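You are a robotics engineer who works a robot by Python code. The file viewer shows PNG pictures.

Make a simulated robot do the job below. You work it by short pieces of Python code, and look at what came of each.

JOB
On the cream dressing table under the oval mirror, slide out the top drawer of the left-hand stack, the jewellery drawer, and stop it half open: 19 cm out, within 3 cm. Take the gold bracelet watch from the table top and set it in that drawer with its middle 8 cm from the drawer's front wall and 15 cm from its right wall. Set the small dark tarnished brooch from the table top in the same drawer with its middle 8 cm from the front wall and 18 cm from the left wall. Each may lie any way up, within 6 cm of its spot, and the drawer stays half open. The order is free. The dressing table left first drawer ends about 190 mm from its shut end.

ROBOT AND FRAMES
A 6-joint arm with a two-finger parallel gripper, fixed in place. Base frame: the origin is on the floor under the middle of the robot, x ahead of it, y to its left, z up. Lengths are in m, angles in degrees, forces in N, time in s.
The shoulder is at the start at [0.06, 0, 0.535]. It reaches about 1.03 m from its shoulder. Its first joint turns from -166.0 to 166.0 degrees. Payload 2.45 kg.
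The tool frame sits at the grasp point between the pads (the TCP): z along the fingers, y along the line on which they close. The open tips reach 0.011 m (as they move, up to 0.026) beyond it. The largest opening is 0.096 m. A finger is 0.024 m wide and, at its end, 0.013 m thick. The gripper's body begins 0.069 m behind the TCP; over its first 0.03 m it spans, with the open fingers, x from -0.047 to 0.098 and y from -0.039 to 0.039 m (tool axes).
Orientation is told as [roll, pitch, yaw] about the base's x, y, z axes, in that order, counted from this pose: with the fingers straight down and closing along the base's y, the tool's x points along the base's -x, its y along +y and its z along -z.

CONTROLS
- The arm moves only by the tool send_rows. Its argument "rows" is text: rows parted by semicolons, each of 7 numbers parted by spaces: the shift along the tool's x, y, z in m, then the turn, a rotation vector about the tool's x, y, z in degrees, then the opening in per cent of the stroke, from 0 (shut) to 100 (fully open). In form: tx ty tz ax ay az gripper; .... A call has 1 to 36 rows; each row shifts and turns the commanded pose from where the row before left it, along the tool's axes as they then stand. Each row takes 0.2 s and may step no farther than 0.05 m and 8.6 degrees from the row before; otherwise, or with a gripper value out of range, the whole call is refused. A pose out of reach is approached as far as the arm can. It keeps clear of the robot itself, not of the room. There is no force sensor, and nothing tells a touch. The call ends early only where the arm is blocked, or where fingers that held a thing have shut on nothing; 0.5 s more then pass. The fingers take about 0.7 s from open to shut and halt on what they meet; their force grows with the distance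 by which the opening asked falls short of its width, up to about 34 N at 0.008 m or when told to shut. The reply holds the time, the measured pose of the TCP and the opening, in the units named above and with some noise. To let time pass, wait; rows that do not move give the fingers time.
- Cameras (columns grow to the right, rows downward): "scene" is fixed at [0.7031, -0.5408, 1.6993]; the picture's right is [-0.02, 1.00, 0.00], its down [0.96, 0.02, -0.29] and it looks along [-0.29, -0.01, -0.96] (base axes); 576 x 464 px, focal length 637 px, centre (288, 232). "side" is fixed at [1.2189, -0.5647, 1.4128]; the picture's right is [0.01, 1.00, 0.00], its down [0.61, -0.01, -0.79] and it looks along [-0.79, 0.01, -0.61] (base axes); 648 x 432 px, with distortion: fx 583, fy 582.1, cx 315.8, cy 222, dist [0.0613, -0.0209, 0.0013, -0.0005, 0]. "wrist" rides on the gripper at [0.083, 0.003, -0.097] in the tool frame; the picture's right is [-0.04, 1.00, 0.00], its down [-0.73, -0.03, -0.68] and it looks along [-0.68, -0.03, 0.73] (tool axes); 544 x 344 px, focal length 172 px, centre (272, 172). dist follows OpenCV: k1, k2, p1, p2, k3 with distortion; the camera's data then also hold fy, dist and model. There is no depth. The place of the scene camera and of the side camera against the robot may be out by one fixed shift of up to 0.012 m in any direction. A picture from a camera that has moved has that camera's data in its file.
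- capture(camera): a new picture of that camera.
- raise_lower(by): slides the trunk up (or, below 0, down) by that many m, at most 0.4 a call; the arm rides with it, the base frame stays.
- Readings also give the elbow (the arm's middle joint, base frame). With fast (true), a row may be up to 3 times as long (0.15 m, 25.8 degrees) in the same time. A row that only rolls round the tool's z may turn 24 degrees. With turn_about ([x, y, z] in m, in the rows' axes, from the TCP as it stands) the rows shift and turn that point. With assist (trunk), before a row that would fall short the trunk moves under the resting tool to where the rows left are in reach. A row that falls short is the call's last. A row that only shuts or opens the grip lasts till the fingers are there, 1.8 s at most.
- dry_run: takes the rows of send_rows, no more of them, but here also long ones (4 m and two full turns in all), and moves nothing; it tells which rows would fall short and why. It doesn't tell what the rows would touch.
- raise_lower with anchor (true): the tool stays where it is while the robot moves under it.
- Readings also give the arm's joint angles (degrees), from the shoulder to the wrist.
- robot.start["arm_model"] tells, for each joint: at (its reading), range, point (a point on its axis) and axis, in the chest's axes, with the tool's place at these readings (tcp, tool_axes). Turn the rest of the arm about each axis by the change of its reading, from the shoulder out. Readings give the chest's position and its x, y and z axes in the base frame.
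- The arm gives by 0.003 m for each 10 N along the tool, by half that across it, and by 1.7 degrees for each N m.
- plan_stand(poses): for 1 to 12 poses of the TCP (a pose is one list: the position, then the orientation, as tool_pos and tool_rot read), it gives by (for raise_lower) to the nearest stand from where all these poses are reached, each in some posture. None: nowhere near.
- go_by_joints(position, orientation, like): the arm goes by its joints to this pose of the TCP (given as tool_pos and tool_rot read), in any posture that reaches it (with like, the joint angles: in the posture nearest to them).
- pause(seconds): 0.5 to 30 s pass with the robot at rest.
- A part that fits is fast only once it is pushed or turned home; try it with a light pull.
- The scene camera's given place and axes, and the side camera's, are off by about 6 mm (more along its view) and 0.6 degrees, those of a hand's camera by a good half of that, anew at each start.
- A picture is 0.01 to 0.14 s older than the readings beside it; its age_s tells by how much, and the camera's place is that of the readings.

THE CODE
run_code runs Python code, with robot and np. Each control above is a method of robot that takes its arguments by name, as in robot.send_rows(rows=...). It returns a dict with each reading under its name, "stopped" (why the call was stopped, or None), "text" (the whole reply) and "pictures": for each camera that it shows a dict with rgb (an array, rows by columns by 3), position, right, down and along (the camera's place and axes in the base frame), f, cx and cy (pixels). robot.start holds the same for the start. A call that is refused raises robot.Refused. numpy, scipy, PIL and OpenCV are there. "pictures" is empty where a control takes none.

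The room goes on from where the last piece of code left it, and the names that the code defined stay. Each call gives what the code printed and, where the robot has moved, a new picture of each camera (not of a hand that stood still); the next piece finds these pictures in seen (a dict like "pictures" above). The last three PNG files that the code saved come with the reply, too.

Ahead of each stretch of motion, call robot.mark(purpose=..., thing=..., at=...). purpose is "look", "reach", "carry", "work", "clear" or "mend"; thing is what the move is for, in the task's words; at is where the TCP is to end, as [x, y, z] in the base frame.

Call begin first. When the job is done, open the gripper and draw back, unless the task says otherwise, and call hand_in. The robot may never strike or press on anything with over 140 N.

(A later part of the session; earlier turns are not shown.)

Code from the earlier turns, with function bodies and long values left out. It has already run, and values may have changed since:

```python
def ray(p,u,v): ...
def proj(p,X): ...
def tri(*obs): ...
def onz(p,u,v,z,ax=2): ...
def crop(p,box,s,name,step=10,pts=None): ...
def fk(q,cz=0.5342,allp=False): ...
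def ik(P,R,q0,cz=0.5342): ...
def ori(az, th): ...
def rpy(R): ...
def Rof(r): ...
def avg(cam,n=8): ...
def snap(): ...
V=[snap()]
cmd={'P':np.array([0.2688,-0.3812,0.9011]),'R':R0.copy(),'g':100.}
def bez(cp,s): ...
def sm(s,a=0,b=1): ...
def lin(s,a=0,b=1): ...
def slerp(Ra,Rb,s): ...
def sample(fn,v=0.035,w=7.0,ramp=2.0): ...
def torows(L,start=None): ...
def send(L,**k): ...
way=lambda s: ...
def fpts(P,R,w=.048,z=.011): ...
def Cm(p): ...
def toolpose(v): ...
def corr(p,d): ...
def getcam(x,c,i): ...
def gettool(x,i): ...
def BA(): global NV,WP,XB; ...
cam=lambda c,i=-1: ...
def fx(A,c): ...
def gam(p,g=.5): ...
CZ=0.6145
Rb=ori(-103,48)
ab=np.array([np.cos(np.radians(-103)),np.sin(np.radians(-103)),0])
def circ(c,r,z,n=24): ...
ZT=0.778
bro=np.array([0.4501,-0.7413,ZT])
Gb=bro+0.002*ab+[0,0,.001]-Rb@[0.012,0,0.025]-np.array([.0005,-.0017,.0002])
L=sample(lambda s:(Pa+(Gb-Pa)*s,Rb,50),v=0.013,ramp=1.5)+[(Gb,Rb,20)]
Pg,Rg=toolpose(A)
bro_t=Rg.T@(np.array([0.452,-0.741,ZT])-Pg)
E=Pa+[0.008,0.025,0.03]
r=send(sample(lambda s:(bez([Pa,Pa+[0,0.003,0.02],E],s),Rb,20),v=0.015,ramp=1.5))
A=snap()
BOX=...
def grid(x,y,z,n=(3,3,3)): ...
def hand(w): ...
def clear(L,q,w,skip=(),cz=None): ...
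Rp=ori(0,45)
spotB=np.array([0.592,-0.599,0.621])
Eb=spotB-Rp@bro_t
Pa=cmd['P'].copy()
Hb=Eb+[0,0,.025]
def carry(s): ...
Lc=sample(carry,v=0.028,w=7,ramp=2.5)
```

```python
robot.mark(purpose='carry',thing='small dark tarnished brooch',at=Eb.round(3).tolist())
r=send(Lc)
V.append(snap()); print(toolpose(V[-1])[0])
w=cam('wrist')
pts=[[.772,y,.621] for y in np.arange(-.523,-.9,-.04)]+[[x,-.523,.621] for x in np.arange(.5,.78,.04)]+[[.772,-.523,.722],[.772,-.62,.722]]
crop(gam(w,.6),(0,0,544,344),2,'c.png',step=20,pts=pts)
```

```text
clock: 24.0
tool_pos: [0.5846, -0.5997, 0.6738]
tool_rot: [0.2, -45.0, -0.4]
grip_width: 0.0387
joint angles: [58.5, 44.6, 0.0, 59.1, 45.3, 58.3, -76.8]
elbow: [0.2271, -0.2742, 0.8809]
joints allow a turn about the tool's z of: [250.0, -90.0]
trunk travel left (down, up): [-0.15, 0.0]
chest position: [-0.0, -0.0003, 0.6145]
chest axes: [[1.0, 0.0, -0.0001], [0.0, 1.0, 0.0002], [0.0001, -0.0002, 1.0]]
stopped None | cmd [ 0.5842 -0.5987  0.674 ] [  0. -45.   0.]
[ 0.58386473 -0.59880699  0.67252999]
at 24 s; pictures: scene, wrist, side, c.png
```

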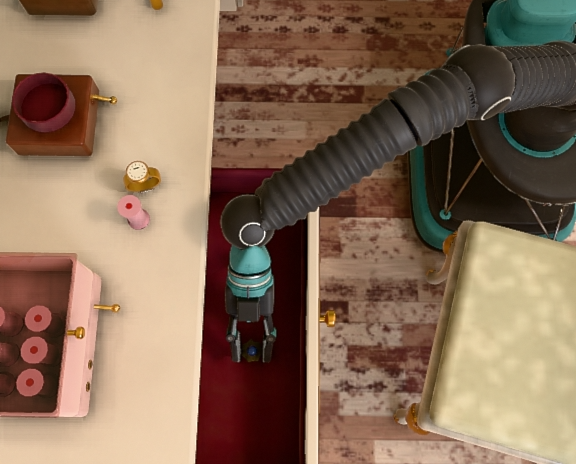

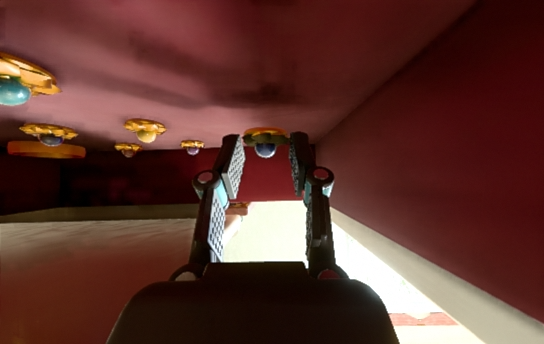

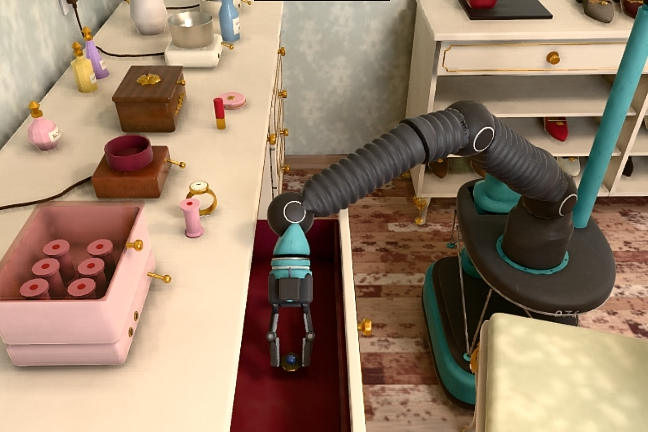

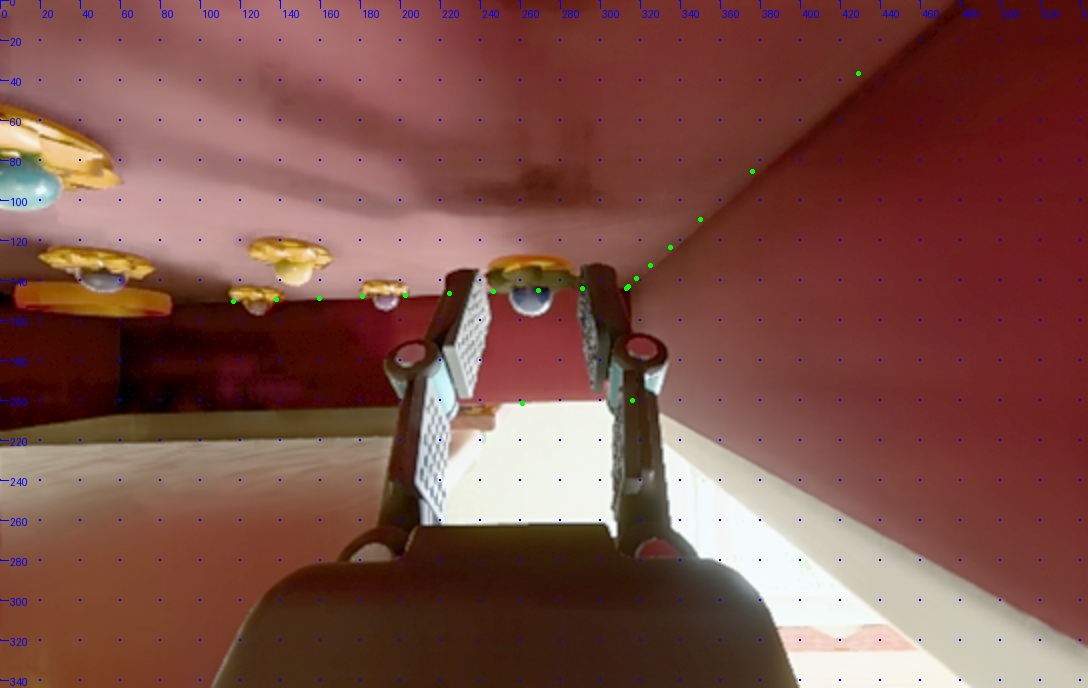

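```python
im=V[-1]['wrist']['rgb'].astype(float)
def edge_v(im,u,v0,v1,ch=None):
    col=im[v0:v1,u-1:u+2].mean(axis=(1,2)) if ch is None else im[v0:v1,u-1:u+2,ch].mean(axis=1)
    g=np.abs(np.diff(col)); k=g.argmax(); a=max(0,k-1); ww=g[a:k+2]; return v0+1+(ww*np.arange(a,a+len(ww))).sum()/ww.sum()
for u in (100,150,160,170,212):
    v=edge_v(im,u,145,156); print('floor/left wall',u,round(v,1),onz(w,u+.5,v,.772,0))
for u in (260,280):
    v=edge_v(im,u,195,208); print('left wall top',onz(w,u+.5,v,.722,2),onz(w,u+.5,v,.772,0))
for u,v0,v1 in [(340,110,130),(380,75,97),(420,40,62),(460,5,27)]:
    v=edge_v(im,u,v0,v1,1); print('floor/front',u,round(v,1),onz(w,u+.5,v,-.5222,1))
print('front wall top',[onz(w,u,v,.722,2) for u,v in [(400,246),(500,300)]])
```

```text
floor/left wall 100 151.0 [ 0.772  -0.914   0.6205]
floor/left wall 150 149.8 [ 0.772  -0.82    0.6216]
floor/left wall 160 149.3 [ 0.772  -0.8014  0.6215]
floor/left wall 170 149.3 [ 0.772  -0.7828  0.6221]
floor/left wall 212 147.5 [ 0.772  -0.7055  0.6216]
left wall top [ 0.7774 -0.6219  0.722 ] [ 0.772  -0.6214  0.7213]
left wall top [ 0.7808 -0.5858  0.722 ] [ 0.772  -0.5859  0.7208]
floor/front 340 121.7 [ 0.6467 -0.5222  0.6231]
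floor/front 380 84.9 [ 0.5767 -0.5222  0.6222]
floor/front 420 51.8 [ 0.5458 -0.5222  0.6234]
floor/front 460 16.0 [ 0.5283 -0.5222  0.6232]
front wall top [array([ 0.5697, -0.5203,  0.722 ]), array([ 0.5252, -0.5195,  0.722 ])]
at 24 s; pictures: none, as the robot has not moved
```

```python
Eb=np.array([0.5848,-0.6005,0.6518]); Pa=cmd['P'].copy()
robot.mark(purpose='carry',thing='small dark tarnished brooch',at=Eb.round(3).tolist())
r=send(sample(lambda s:(Pa+(Eb-Pa)*s,Rp,20),v=0.008,ramp=1.2))
robot.mark(purpose='clear',thing='small dark tarnished brooch',at=Eb.round(3).tolist())
r=send([(Eb,Rp,52)])
A=snap(); print(toolpose(A)[0])
def ringpts(c,az,ra=.028,rb=.0265,wd=.013,n=20):
    a=np.array([np.cos(np.radians(az)),np.sin(np.radians(az)),0]); cdir=np.array([-a[1],a[0],0])
    return [np.array(c)+a*ra*np.cos(t)+[0,0,rb*np.sin(t)]+s*wd/2*cdir for s in (1,-1) for t in np.linspace(0,2*np.pi,n,endpoint=False)]
pts=ringpts([.356,-.7646,.8065],-75)+circ(WP['dial'],.016,.8406)
crop(cam('scene',0),(115,150,170,200),14,'a.png',pts=pts)
crop(cam('wrist',4),(135,135,220,215),9,'b.png',pts=pts)
crop(cam('wrist',0),(0,150,60,210),12,'c.png',pts=pts)
```

```text
clock: 25.0
tool_pos: [0.5844, -0.6011, 0.6505]
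tool_rot: [0.4, -45.0, -0.3]
grip_width: 0.0387
joint angles: [58.5, 45.5, 0.0, 60.8, 46.5, 56.5, -79.1]
elbow: [0.2286, -0.2763, 0.878]
joints allow a turn about the tool's z of: [250.0, -90.0]
trunk travel left (down, up): [-0.15, 0.0]
chest position: [0.0001, -0.0003, 0.6145]
chest axes: [[1.0, 0.0, -0.0001], [0.0, 1.0, 0.0003], [0.0001, -0.0003, 1.0]]
stopped None | cmd [ 0.5848 -0.6005  0.6518] [  0. -45.   0.]
clock: 26.0
tool_pos: [0.5843, -0.6013, 0.6503]
tool_rot: [0.2, -45.0, -0.3]
grip_width: 0.0501
joint angles: [58.5, 45.6, 0.0, 60.8, 46.5, 56.5, -79.1]
elbow: [0.2294, -0.2756, 0.8772]
joints allow a turn about the tool's z of: [250.0, -90.0]
trunk travel left (down, up): [-0.15, 0.0]
chest position: [-0.0, -0.0003, 0.6144]
chest axes: [[1.0, 0.0, -0.0001], [0.0, 1.0, 0.0002], [0.0001, -0.0002, 1.0]]
stopped None | cmd [ 0.5848 -0.6005  0.6518] [  0. -45.   0.]
[ 0.58427546 -0.59984604  0.64968283]
at 26 s; pictures: scene, wrist, side, a.png, b.png, c.png
```

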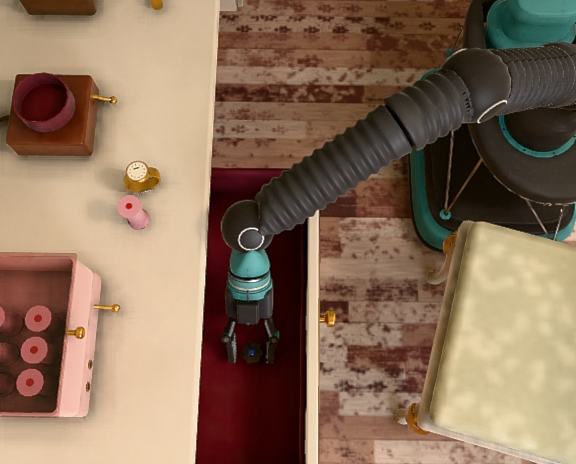

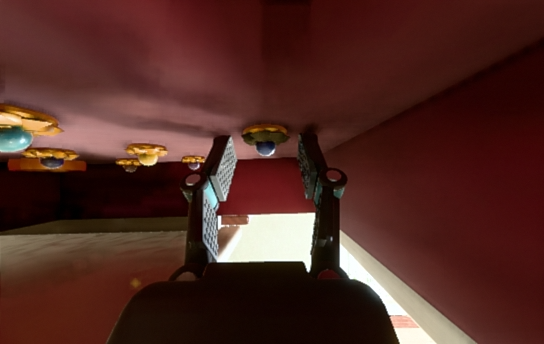

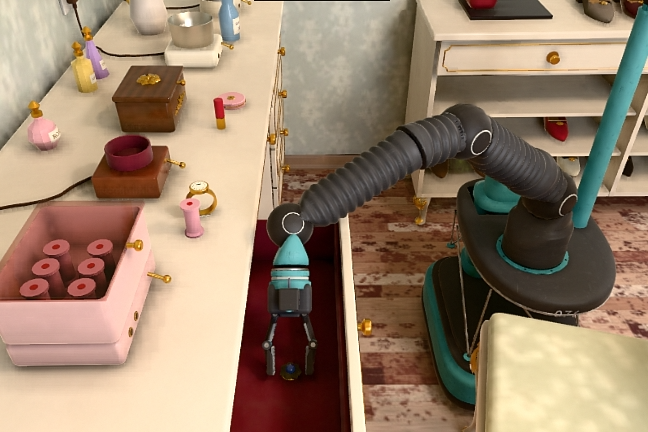

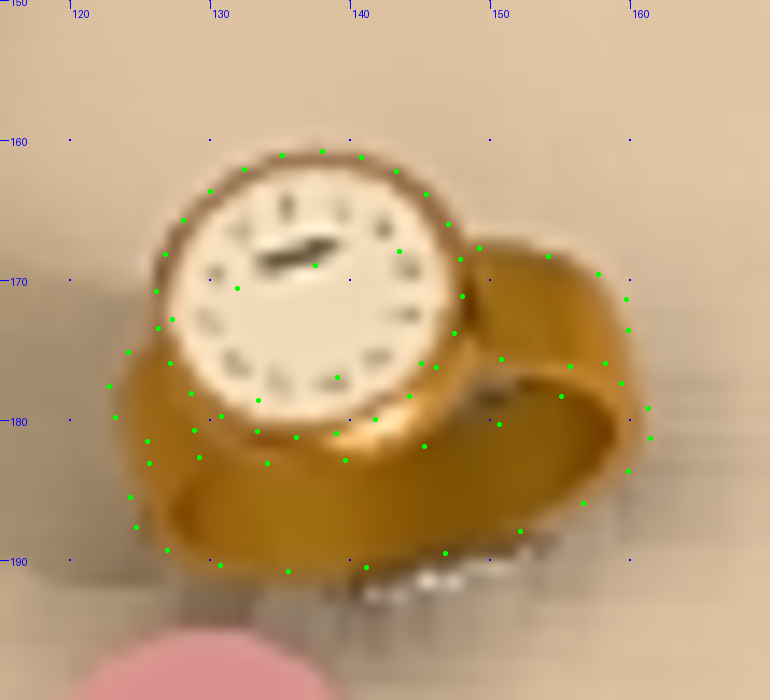

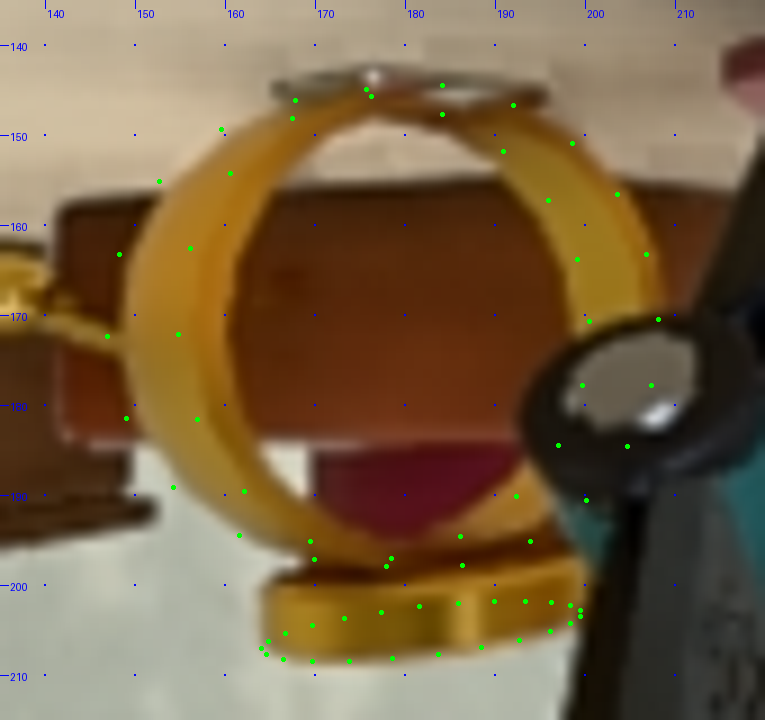

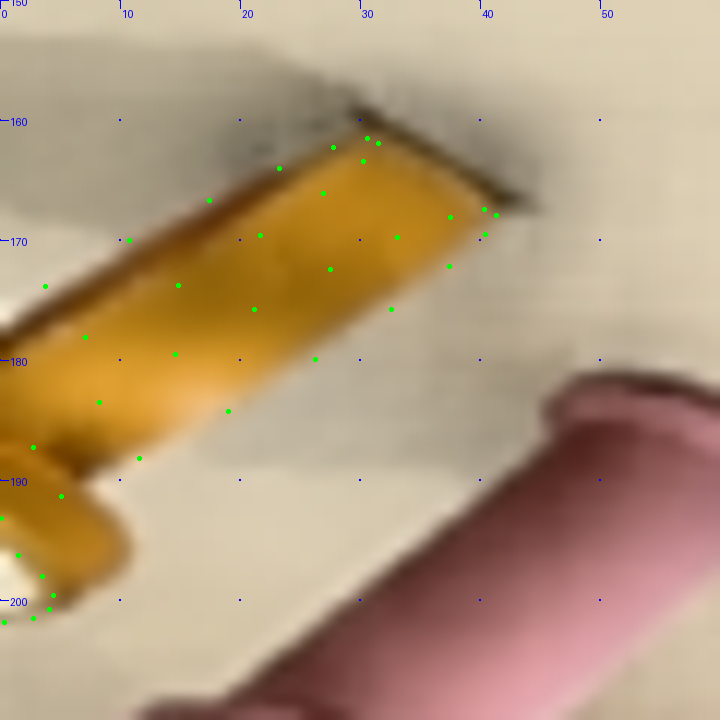

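```python
wc=np.array([.3560,-.7648,.8065]); wat_t=np.array([-.0195,0,.031])
Rw=ori(-74,29); Gw=wc-Rw@wat_t; print(Gw,ik(Gw,Rw,[68,42,0,37,0,70,0],CZ))
for th in (21,23,25,29):
  for x in (.46,.47,.48,.495):
    R=ori(0,th); P=np.array([x,-.601,.622+.0285+.013*np.sin(np.radians(29-th))])-R@wat_t
    X=P+np.array(hand(.03)['cam'])[:,:3]@R.T; lo,hi=BOX['rwall']
    print(th,x,np.linalg.norm(np.maximum(0,np.maximum(lo-X,X-hi)),axis=1).min().round(4),end=' | ')
  print()
aw=np.array([np.cos(np.radians(-74)),np.sin(np.radians(-74)),0])
prew=Gw-0.035*aw+[0,0,.012]
Pa=cmd['P'].copy()
def out(s):
    k=sm(s,.25,1)
    return bez([Pa,Pa+[0,0,.16],Pa+[-.03,0,.24],prew-0.13*aw+[0.02,0,.012],prew],s),ori(-74*k,45-16*sm(s,0.05,.8)),52-10*sm(s,.3,.7)
Lo=sample(out,v=.033,w=7,ramp=2.5); print(len(Lo))
clear(Lo,r['joint angles'],.05)
print(robot.dry_run(rows=torows(Lo+[(Gw,Rw,42)]))['text'])
```

```text
[ 0.3471564  -0.7339587   0.82415942] (array([67.8, 44.2,  0. , 31.6, -3.1, 75.4,  6.2]), 0.0)
21 0.46 0.0074 | 21 0.47 0.0087 | 21 0.48 0.0145 | 21 0.495 0.0208 | 
23 0.46 0.0015 | 23 0.47 0.0026 | 23 0.48 0.0083 | 23 0.495 0.0145 | 
25 0.46 0.0 | 25 0.47 0.0 | 25 0.48 0.0018 | 25 0.495 0.0094 | 
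29 0.46 0.0 | 29 0.47 0.0 | 29 0.48 0.0 | 29 0.495 0.0045 | 
19
[((0.011, 0), ('finger', 'floor')), ((0.018, 3), ('knuckle', 'top')), ((0.02, 18), ('finger', 'watch')), ((0.026, 3), ('body', 'top')), ((0.027, 3), ('finger', 'top')), ((0.029, 0), ('knuckle', 'fwall')), ((0.031, 0), ('fore', 'top')), ((0.034, 0), ('j5', 'top')), ((0.035, 18), ('knuckle', 'watch')), ((0.037, 0), ('body', 'fwall')), ((0.038, 0), ('cam', 'floor')), ((0.038, 0), ('finger', 'fwall')), ((0.039, 0), ('knuckle', 'floor'))]
[ 58.5  45.3   0.   60.3  46.   57.  -78.5] 0.0
[ 58.8  43.6   0.   50.5  40.7  65.8 -69.3] 0.0
[ 60.1  39.7   0.   43.1  30.9  74.5 -55.6] 0.0
[ 61.1  31.1   0.   52.3  19.2  69.5 -36.8] 0.0
[ 62.5  26.5   0.   58.1   8.4  66.6 -16.9] 0.0
[65.3 26.8  0.  58.7 -1.1 65.6  2.3] 0.0
[67.4 35.4  0.  45.7 -3.4 70.1  6.9] 0.0
[67.4 35.4  0.  45.7 -3.4 70.1  6.9] 0.0
every row is in reach
at 26 s; pictures: scene, wrist, side
```

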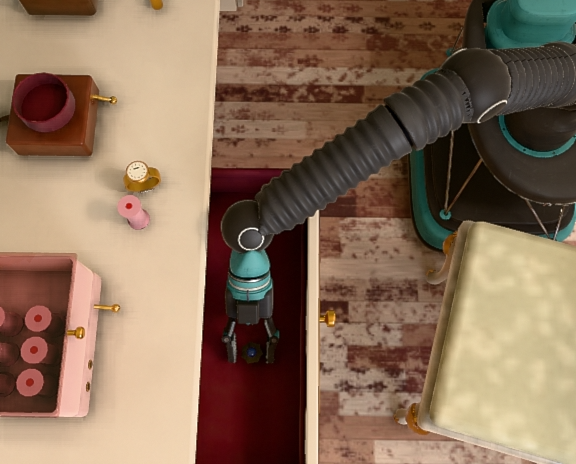

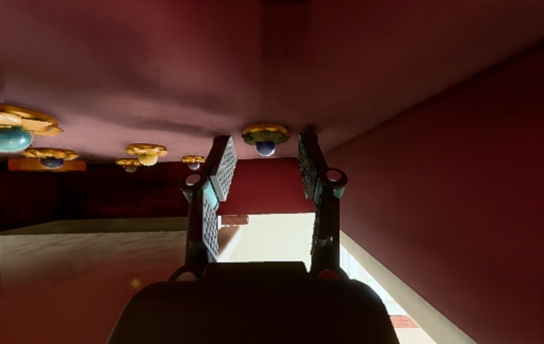

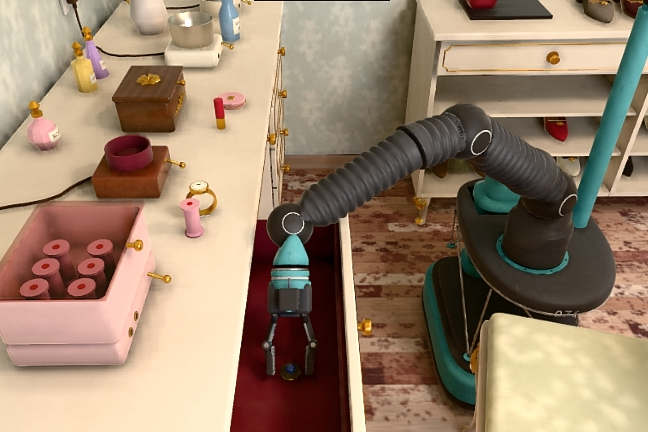

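```python
Rw=ori(-74,28); Gw=wc-Rw@wat_t; prew=Gw-0.035*aw+[0,0,.012]
def out(s):
    k=sm(s,.25,1)
    return bez([Pa,Pa+[0,0,.16],Pa+[-.03,0,.24],prew-0.13*aw+[0.02,0,.012],prew],s),ori(-74*k,45-17*sm(s,0.05,.8)),52-10*sm(s,.3,.7)
Lo=sample(out,v=.033,w=7,ramp=2.5)
t=robot.dry_run(rows=torows(Lo+[(Gw,Rw,42)]))['text']; print(t); assert 'every row' in t
robot.mark(purpose='reach',thing='gold bracelet watch',at=Gw.round(3).tolist())
r=send(Lo)
V.append(snap()); P,R=toolpose(V[-1]); print(P,P-cmd['P'])
pts=ringpts(wc,-74,.0265,.0265)+circ(WP['dial'],.016,.8406)
crop(cam('scene'),(110,125,230,235),8,'a.png',pts=fpts(P,R,.02,.0245))
crop(cam('side'),(170,140,290,245),8,'b.png',pts=fpts(P,R,.02,.0245))
crop(cam('wrist'),(190,110,340,250),6,'c.png',pts=pts)
```

```text
every row is in reach
clock: 30.3
tool_pos: [0.3374, -0.7012, 0.8379]
tool_rot: [0.3, -27.8, -74.1]
grip_width: 0.0394
joint angles: [67.5, 36.7, 0.0, 42.9, -3.0, 72.8, 6.6]
elbow: [0.1667, -0.2605, 0.9227]
joints allow a turn about the tool's z of: [160.0, -180.0]
trunk travel left (down, up): [-0.15, 0.0]
chest position: [-0.0, -0.0003, 0.6145]
chest axes: [[1.0, 0.0, 0.0], [0.0, 1.0, 0.0002], [0.0, -0.0002, 1.0]]
stopped None | cmd [ 0.3376 -0.7006  0.8367] [ -0. -28. -74.]
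[ 0.33829908 -0.70212524  0.8355988 ] [ 0.00070369 -0.00150974 -0.00111788]
at 30 s; pictures: scene, wrist, side, a.png, b.png, c.png
```

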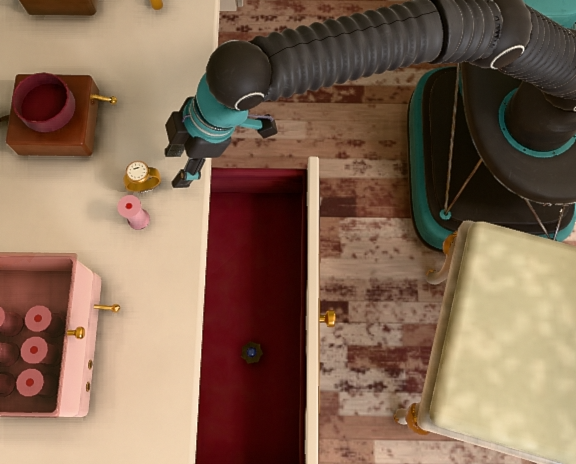

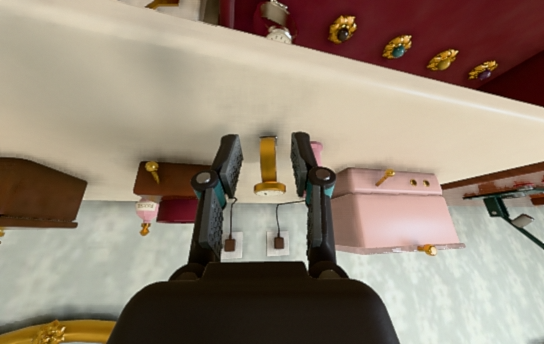

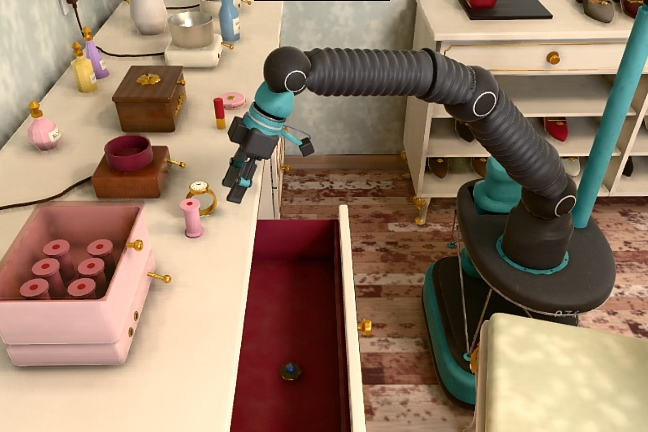

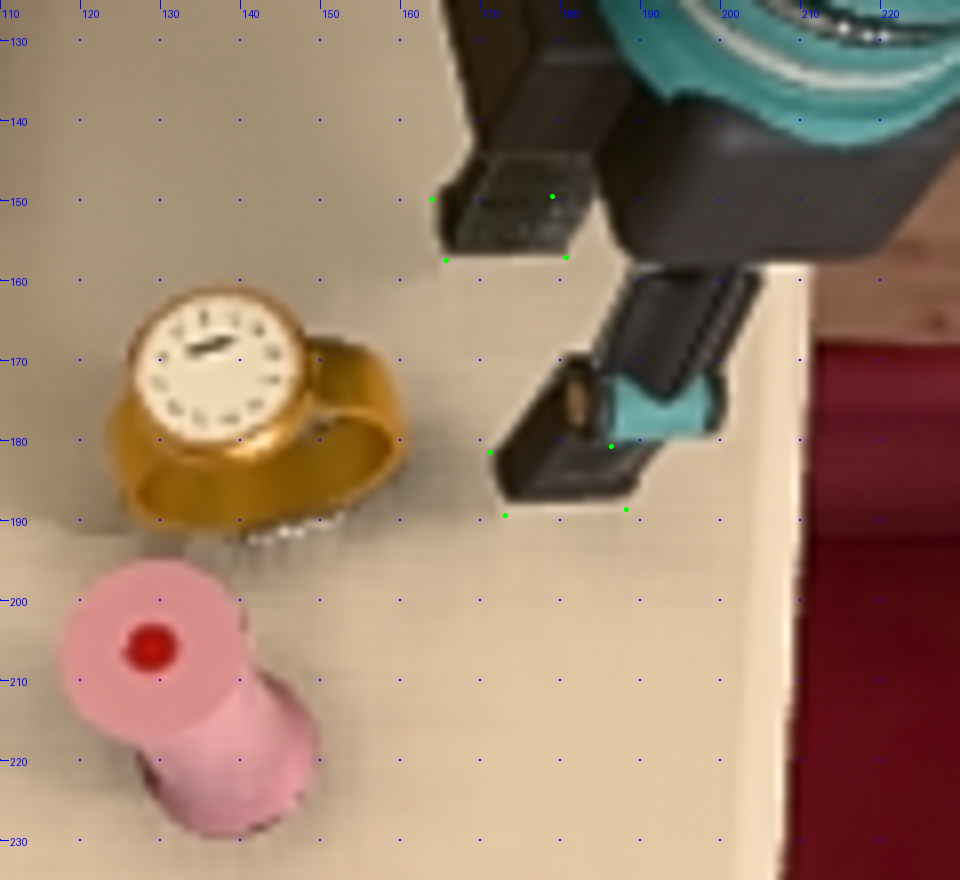

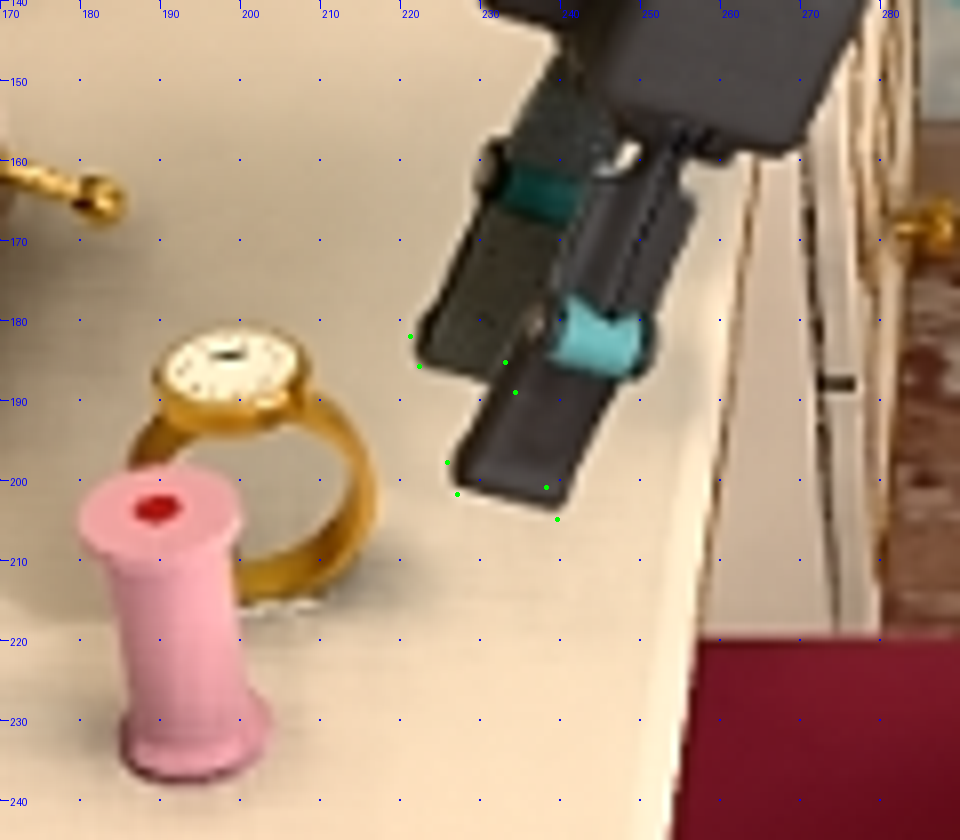

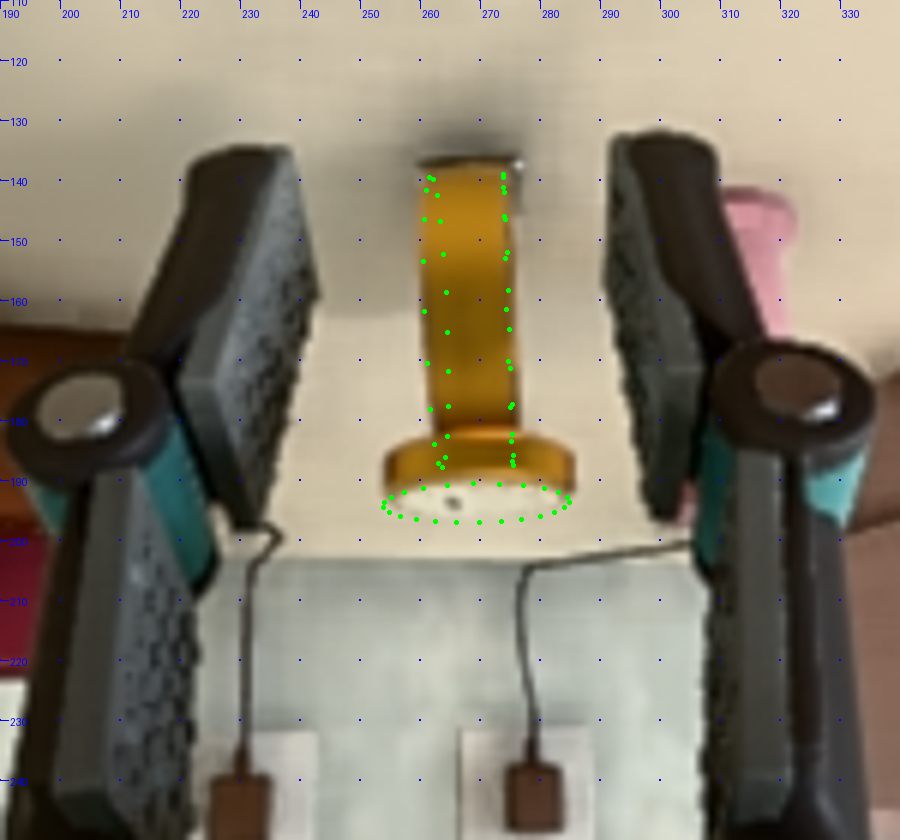

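```python
Gw2=Gw-np.array([.0003,-.0015,-.0005]); Pa=cmd['P'].copy()
robot.mark(purpose='reach',thing='gold bracelet watch',at=Gw2.round(3).tolist())
r=send(sample(lambda s:(Pa+(Gw2-Pa)*s,Rw,42-8*s),v=0.013,ramp=1.5)+[(Gw2,Rw,7)])
A=snap(); Pg,Rg=toolpose(A); print(Pg,rpy(Rg),Rg.T@(wc-Pg))
crop(fx(A,'scene'),(110,125,230,235),8,'a.png')
crop(fx(A,'side'),(170,140,290,245),8,'b.png')
crop(fx(A,'wrist'),(190,110,340,250),6,'c.png',pts=pts)
```

```text
clock: 32.6
tool_pos: [0.3485, -0.7317, 0.8247]
tool_rot: [0.3, -27.8, -74.0]
grip_width: 0.014
joint angles: [67.8, 46.0, 0.0, 27.8, -2.8, 78.6, 6.1]
elbow: [0.1819, -0.3036, 0.8754]
joints allow a turn about the tool's z of: [160.0, -170.0]
trunk travel left (down, up): [-0.15, 0.0]
chest position: [-0.0, -0.0003, 0.6144]
chest axes: [[1.0, 0.0, 0.0], [0.0, 1.0, 0.0002], [0.0, -0.0002, 1.0]]
stopped None | cmd [ 0.3469 -0.7328  0.8252] [ -0. -28. -74.]
[ 0.34835017 -0.73291452  0.82396943] [  0.20536677 -27.72329414 -74.06441472] [-0.0208729  -0.00150855  0.03069904]
at 33 s; pictures: scene, wrist, side, a.png, b.png, c.png
```

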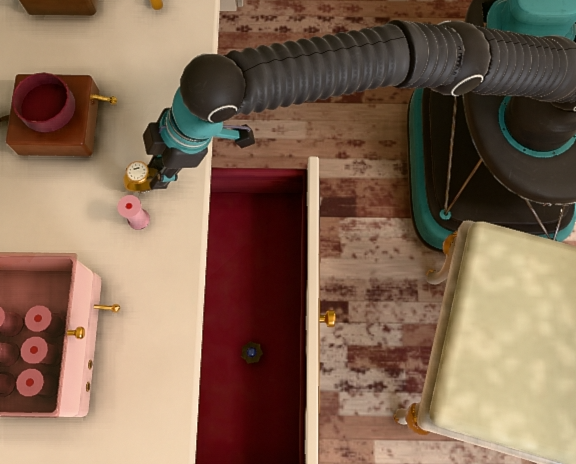

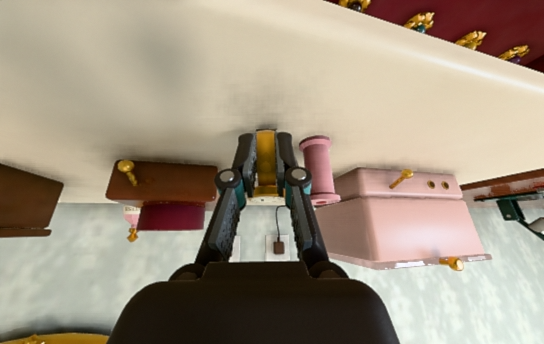

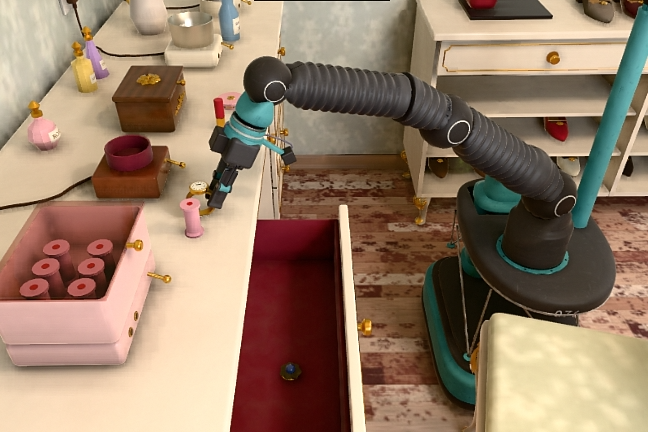

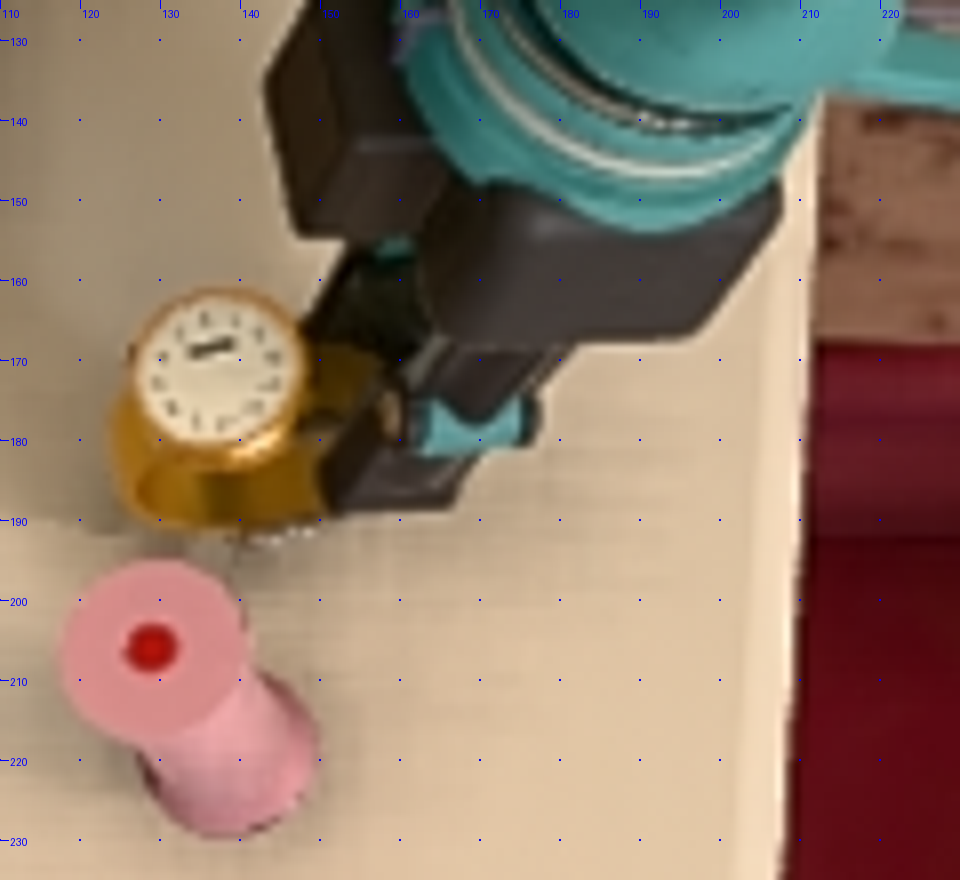

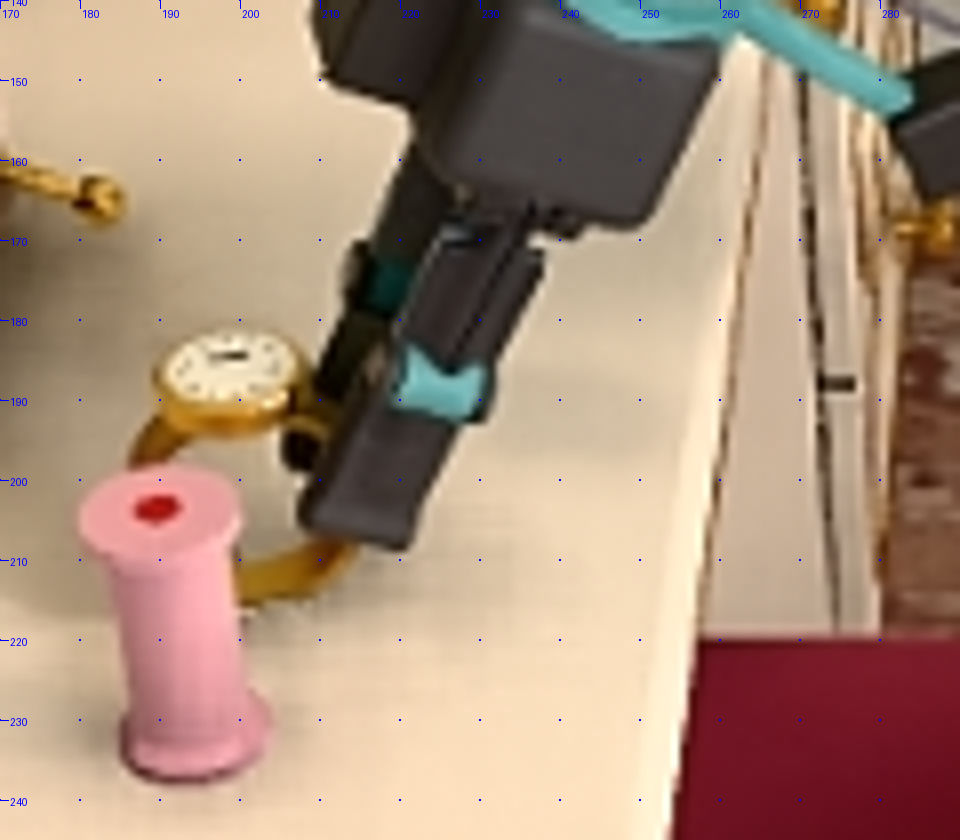

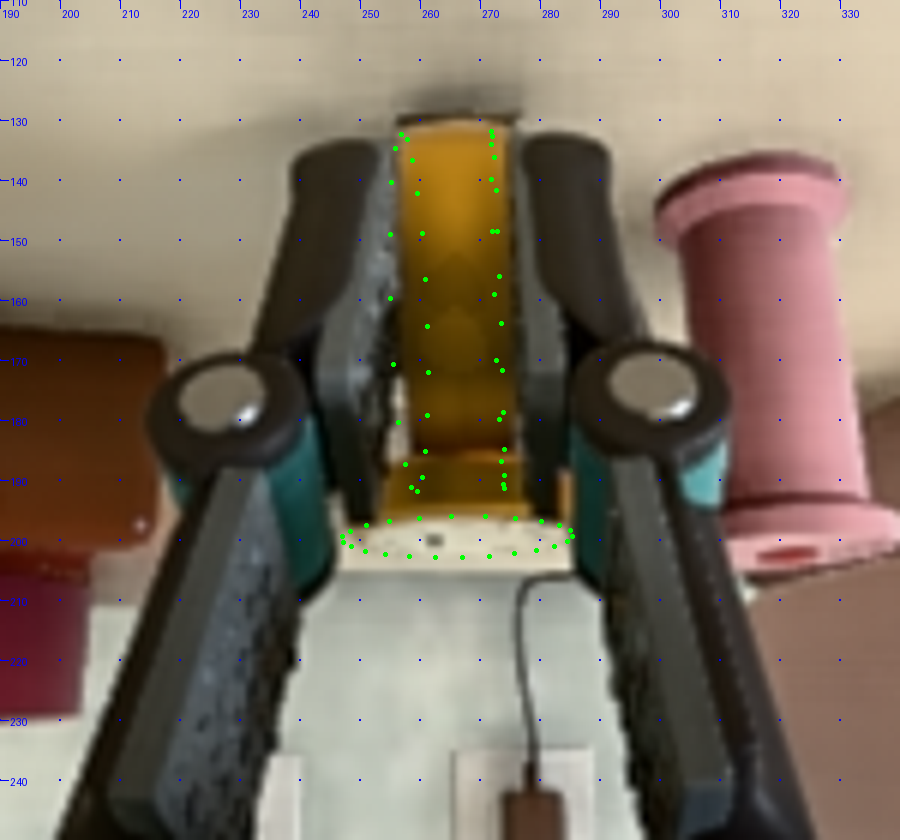

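```python
wat_t=np.array([-.0209,0,.0307]); thp=20.5
Rq=ori(0,thp); Ew=np.array([.470,-.602,.622+.0285+.0014])-Rq@wat_t; Hw=Ew+[0,0,.02]; print(Ew)
Pa=cmd['P'].copy()
def carry(s):
    k=sm(s,.03,.78)
    return bez([Pa,Pa+[-.003,.012,.04],Pa+[-.01,.11,.055],[Ew[0],Ew[1],.87],[Ew[0],Ew[1],.82],Hw],s),ori(-74*(1-k),28+(thp-28)*sm(s,.25,.8)),7
Lc=sample(carry,v=0.026,w=6.5,ramp=2.5); print(len(Lc))
clear(Lc+[(Ew,Rq,7)],r['joint angles'],.03,skip=('watch',))
wp=(np.array(ringpts(wc,-74,.0285,.0285,.017)+circ(WP['dial'],.017,.8406))-Pg)@Rg
dm={}
for b in ('roller','top','front','rwall'):
    lo,hi=BOX[b]; dm[b]=[round(float(np.linalg.norm(np.maximum(0,np.maximum(lo-(P+wp@R.T),(P+wp@R.T)-hi)),axis=1).min()),3) for P,R,g in Lc]; print(b,dm[b])
t=robot.dry_run(rows=torows(Lc))['text']; print(t)
if 'every row' in t and min(dm['roller'])>.015 and min(dm['top'][2:])>.015:
    robot.mark(purpose='carry',thing='gold bracelet watch',at=Ew.round(3).tolist())
    r=send(Lc)
    A=snap(); P,R=toolpose(A); print(P,P-cmd['P'])
    pts2=list(P+wp@R.T); cp=list(P+np.array(hand(.03)['cam'])[:,:3]@R.T)
    crop(gam(fx(A,'scene'),.7),(190,140,330,310),6,'a.png',pts=cp)
    crop(gam(fx(A,'side'),.7),(230,170,360,330),6,'b.png',pts=cp)
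    crop(fx(A,'wrist'),(190,110,340,250),6,'c.png',pts=pts2)
```

```text
[ 0.43967218 -0.602       0.6733365 ]
20
[((0.009, 20), ('cam', 'rwall')), ((0.018, 0), ('finger', 'roller')), ((0.024, 0), ('finger', 'top')), ((0.024, 18), ('body', 'top')), ((0.025, 20), ('finger', 'floor')), ((0.026, 16), ('knuckle', 'top')), ((0.034, 0), ('knuckle', 'roller')), ((0.039, 20), ('body', 'fwall'))]
[67.8 45.6  0.  27.9 -3.  78.8  6.1] 0.0
[68.1 36.9  0.  39.3  3.7 76.  -7.7] 0.0
[ 68.4  34.4   0.   42.5  12.   78.7 -26.4] 0.0
[ 67.7  36.8   0.   38.7  17.1  86.4 -42.7] 0.0
[ 65.4  41.    0.   34.3  18.8  93.4 -57.5] 0.0
[ 63.5  38.7   0.   48.9  18.4  83.3 -64.2] 0.0
[ 63.4  38.    0.   59.7  19.   73.6 -67.4] 0.0
[ 63.4  38.3   0.   63.   19.4  70.3 -68.6] 0.0
roller [0.023, 0.023, 0.015, 0.018, 0.026, 0.038, 0.052, 0.065, 0.079, 0.093, 0.107, 0.116, 0.126, 0.136, 0.14, 0.142, 0.145, 0.152, 0.158, 0.16]
top [0.006, 0.017, 0.029, 0.034, 0.037, 0.039, 0.039, 0.038, 0.036, 0.034, 0.034, 0.036, 0.041, 0.048, 0.048, 0.044, 0.044, 0.05, 0.058, 0.061]
front [0.228, 0.222, 0.207, 0.196, 0.185, 0.174, 0.164, 0.155, 0.145, 0.135, 0.124, 0.113, 0.1, 0.087, 0.084, 0.078, 0.074, 0.073, 0.073, 0.073]
rwall [0.07, 0.08, 0.093, 0.1, 0.106, 0.112, 0.116, 0.121, 0.124, 0.127, 0.13, 0.133, 0.134, 0.133, 0.131, 0.129, 0.129, 0.13, 0.13, 0.13]
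every row is in reach
at 33 s; pictures: scene, wrist, side
```

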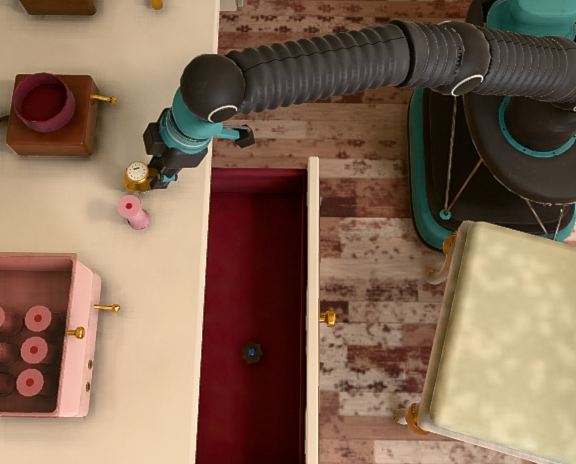

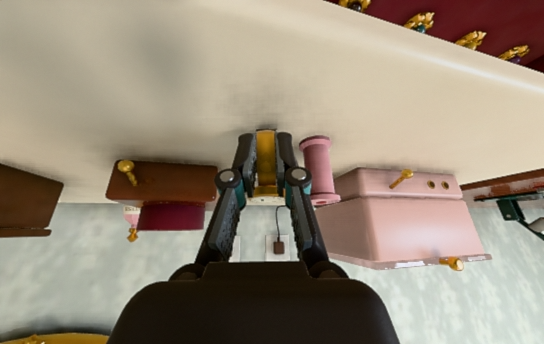

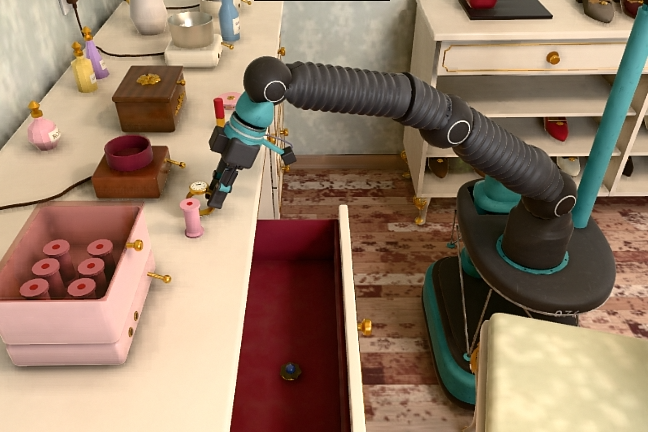

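```python
def carry(s):
    k=sm(s,.15,.82)
    return bez([Pa,Pa+[-.005,.014,.04],Pa+[-.02,.11,.055],[Ew[0],Ew[1],.88],[Ew[0],Ew[1],.84],Hw],s),ori(-74*(1-k),28+(thp-28)*sm(s,.25,.8)),7
Lc=sample(carry,v=0.026,w=6.5,ramp=2.5); print(len(Lc))
clear(Lc+[(Ew,Rq,7)],r['joint angles'],.03,skip=('watch',))
for b in ('roller','top'):
    lo,hi=BOX[b]; dm[b]=[round(float(np.linalg.norm(np.maximum(0,np.maximum(lo-(P+wp@R.T),(P+wp@R.T)-hi)),axis=1).min()),3) for P,R,g in Lc]; print(b,dm[b])
cm=np.array(hand(.03)['cam'])[:,:3]; lo,hi=BOX['front']
dc=min(np.linalg.norm(np.maximum(0,np.maximum(lo-(P+cm@R.T),(P+cm@R.T)-hi)),axis=1).min() for P,R,g in Lc)
t=robot.dry_run(rows=torows(Lc))['text']; print(t,dc)
if 'every row' in t and min(dm['roller'])>.018 and min(dm['top'][2:])>.015 and dc>.02:
    robot.mark(purpose='carry',thing='gold bracelet watch',at=Ew.round(3).tolist())
    r=send(Lc)
    A=snap(); P,R=toolpose(A); print(P,P-cmd['P'])
    pts2=list(P+wp@R.T); cp=list(P+cm@R.T)
    crop(gam(fx(A,'scene'),.7),(190,140,330,310),6,'a.png',pts=cp)
    crop(gam(fx(A,'side'),.7),(230,170,360,330),6,'b.png',pts=cp)
    crop(fx(A,'wrist'),(190,110,340,250),6,'c.png',pts=pts2)
```

```text
21
[((0.009, 21), ('cam', 'rwall')), ((0.019, 0), ('finger', 'roller')), ((0.024, 0), ('finger', 'top')), ((0.024, 19), ('body', 'top')), ((0.025, 21), ('finger', 'floor')), ((0.026, 17), ('knuckle', 'top')), ((0.034, 0), ('knuckle', 'roller')), ((0.039, 21), ('body', 'fwall'))]
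[67.8 45.4  0.  28.1 -3.  78.6  6.1] 0.0
[66.7 34.8  0.  42.4 -0.6 74.8  1.2] 0.0
[ 66.8  32.3   0.   45.4   7.9  77.  -17.6] 0.0
[ 66.5  34.7   0.   41.6  14.   83.8 -34.8] 0.0
[ 65.4  39.3   0.   35.4  17.4  91.6 -50.5] 0.0
[ 63.7  39.7   0.   43.4  18.3  87.6 -63. ] 0.0
[ 63.4  38.    0.   57.6  18.8  75.7 -66.6] 0.0
[ 63.4  38.3   0.   63.   19.4  70.3 -68.6] 0.0
[ 63.4  38.3   0.   63.   19.4  70.3 -68.6] 0.0
roller [0.024, 0.026, 0.024, 0.026, 0.036, 0.045, 0.056, 0.068, 0.079, 0.09, 0.103, 0.113, 0.121, 0.129, 0.137, 0.141, 0.142, 0.145, 0.152, 0.158, 0.16]
top [0.006, 0.017, 0.03, 0.038, 0.041, 0.042, 0.042, 0.041, 0.04, 0.038, 0.038, 0.038, 0.04, 0.043, 0.049, 0.049, 0.044, 0.045, 0.05, 0.058, 0.061]
every row is in reach 0.07100032622669258
clock: 37.2
tool_pos: [0.44, -0.6035, 0.6927]
tool_rot: [0.2, -20.5, -0.2]
grip_width: 0.014
joint angles: [63.3, 38.3, 0.0, 60.0, 19.0, 73.2, -67.4]
elbow: [0.1906, -0.2561, 0.9178]
joints allow a turn about the tool's z of: [240.0, -100.0]
trunk travel left (down, up): [-0.15, 0.0]
chest position: [-0.0, -0.0003, 0.6145]
chest axes: [[1.0, 0.0, -0.0001], [0.0, 1.0, 0.0002], [0.0001, -0.0002, 1.0]]
stopped None | cmd [ 0.4397 -0.602   0.6933] [  0.  -20.5   0. ]
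[ 0.44083382 -0.60295395  0.69087035] [ 0.00116163 -0.00095395 -0.00246615]
at 37 s; pictures: scene, wrist, side, a.png, b.png, c.png
```

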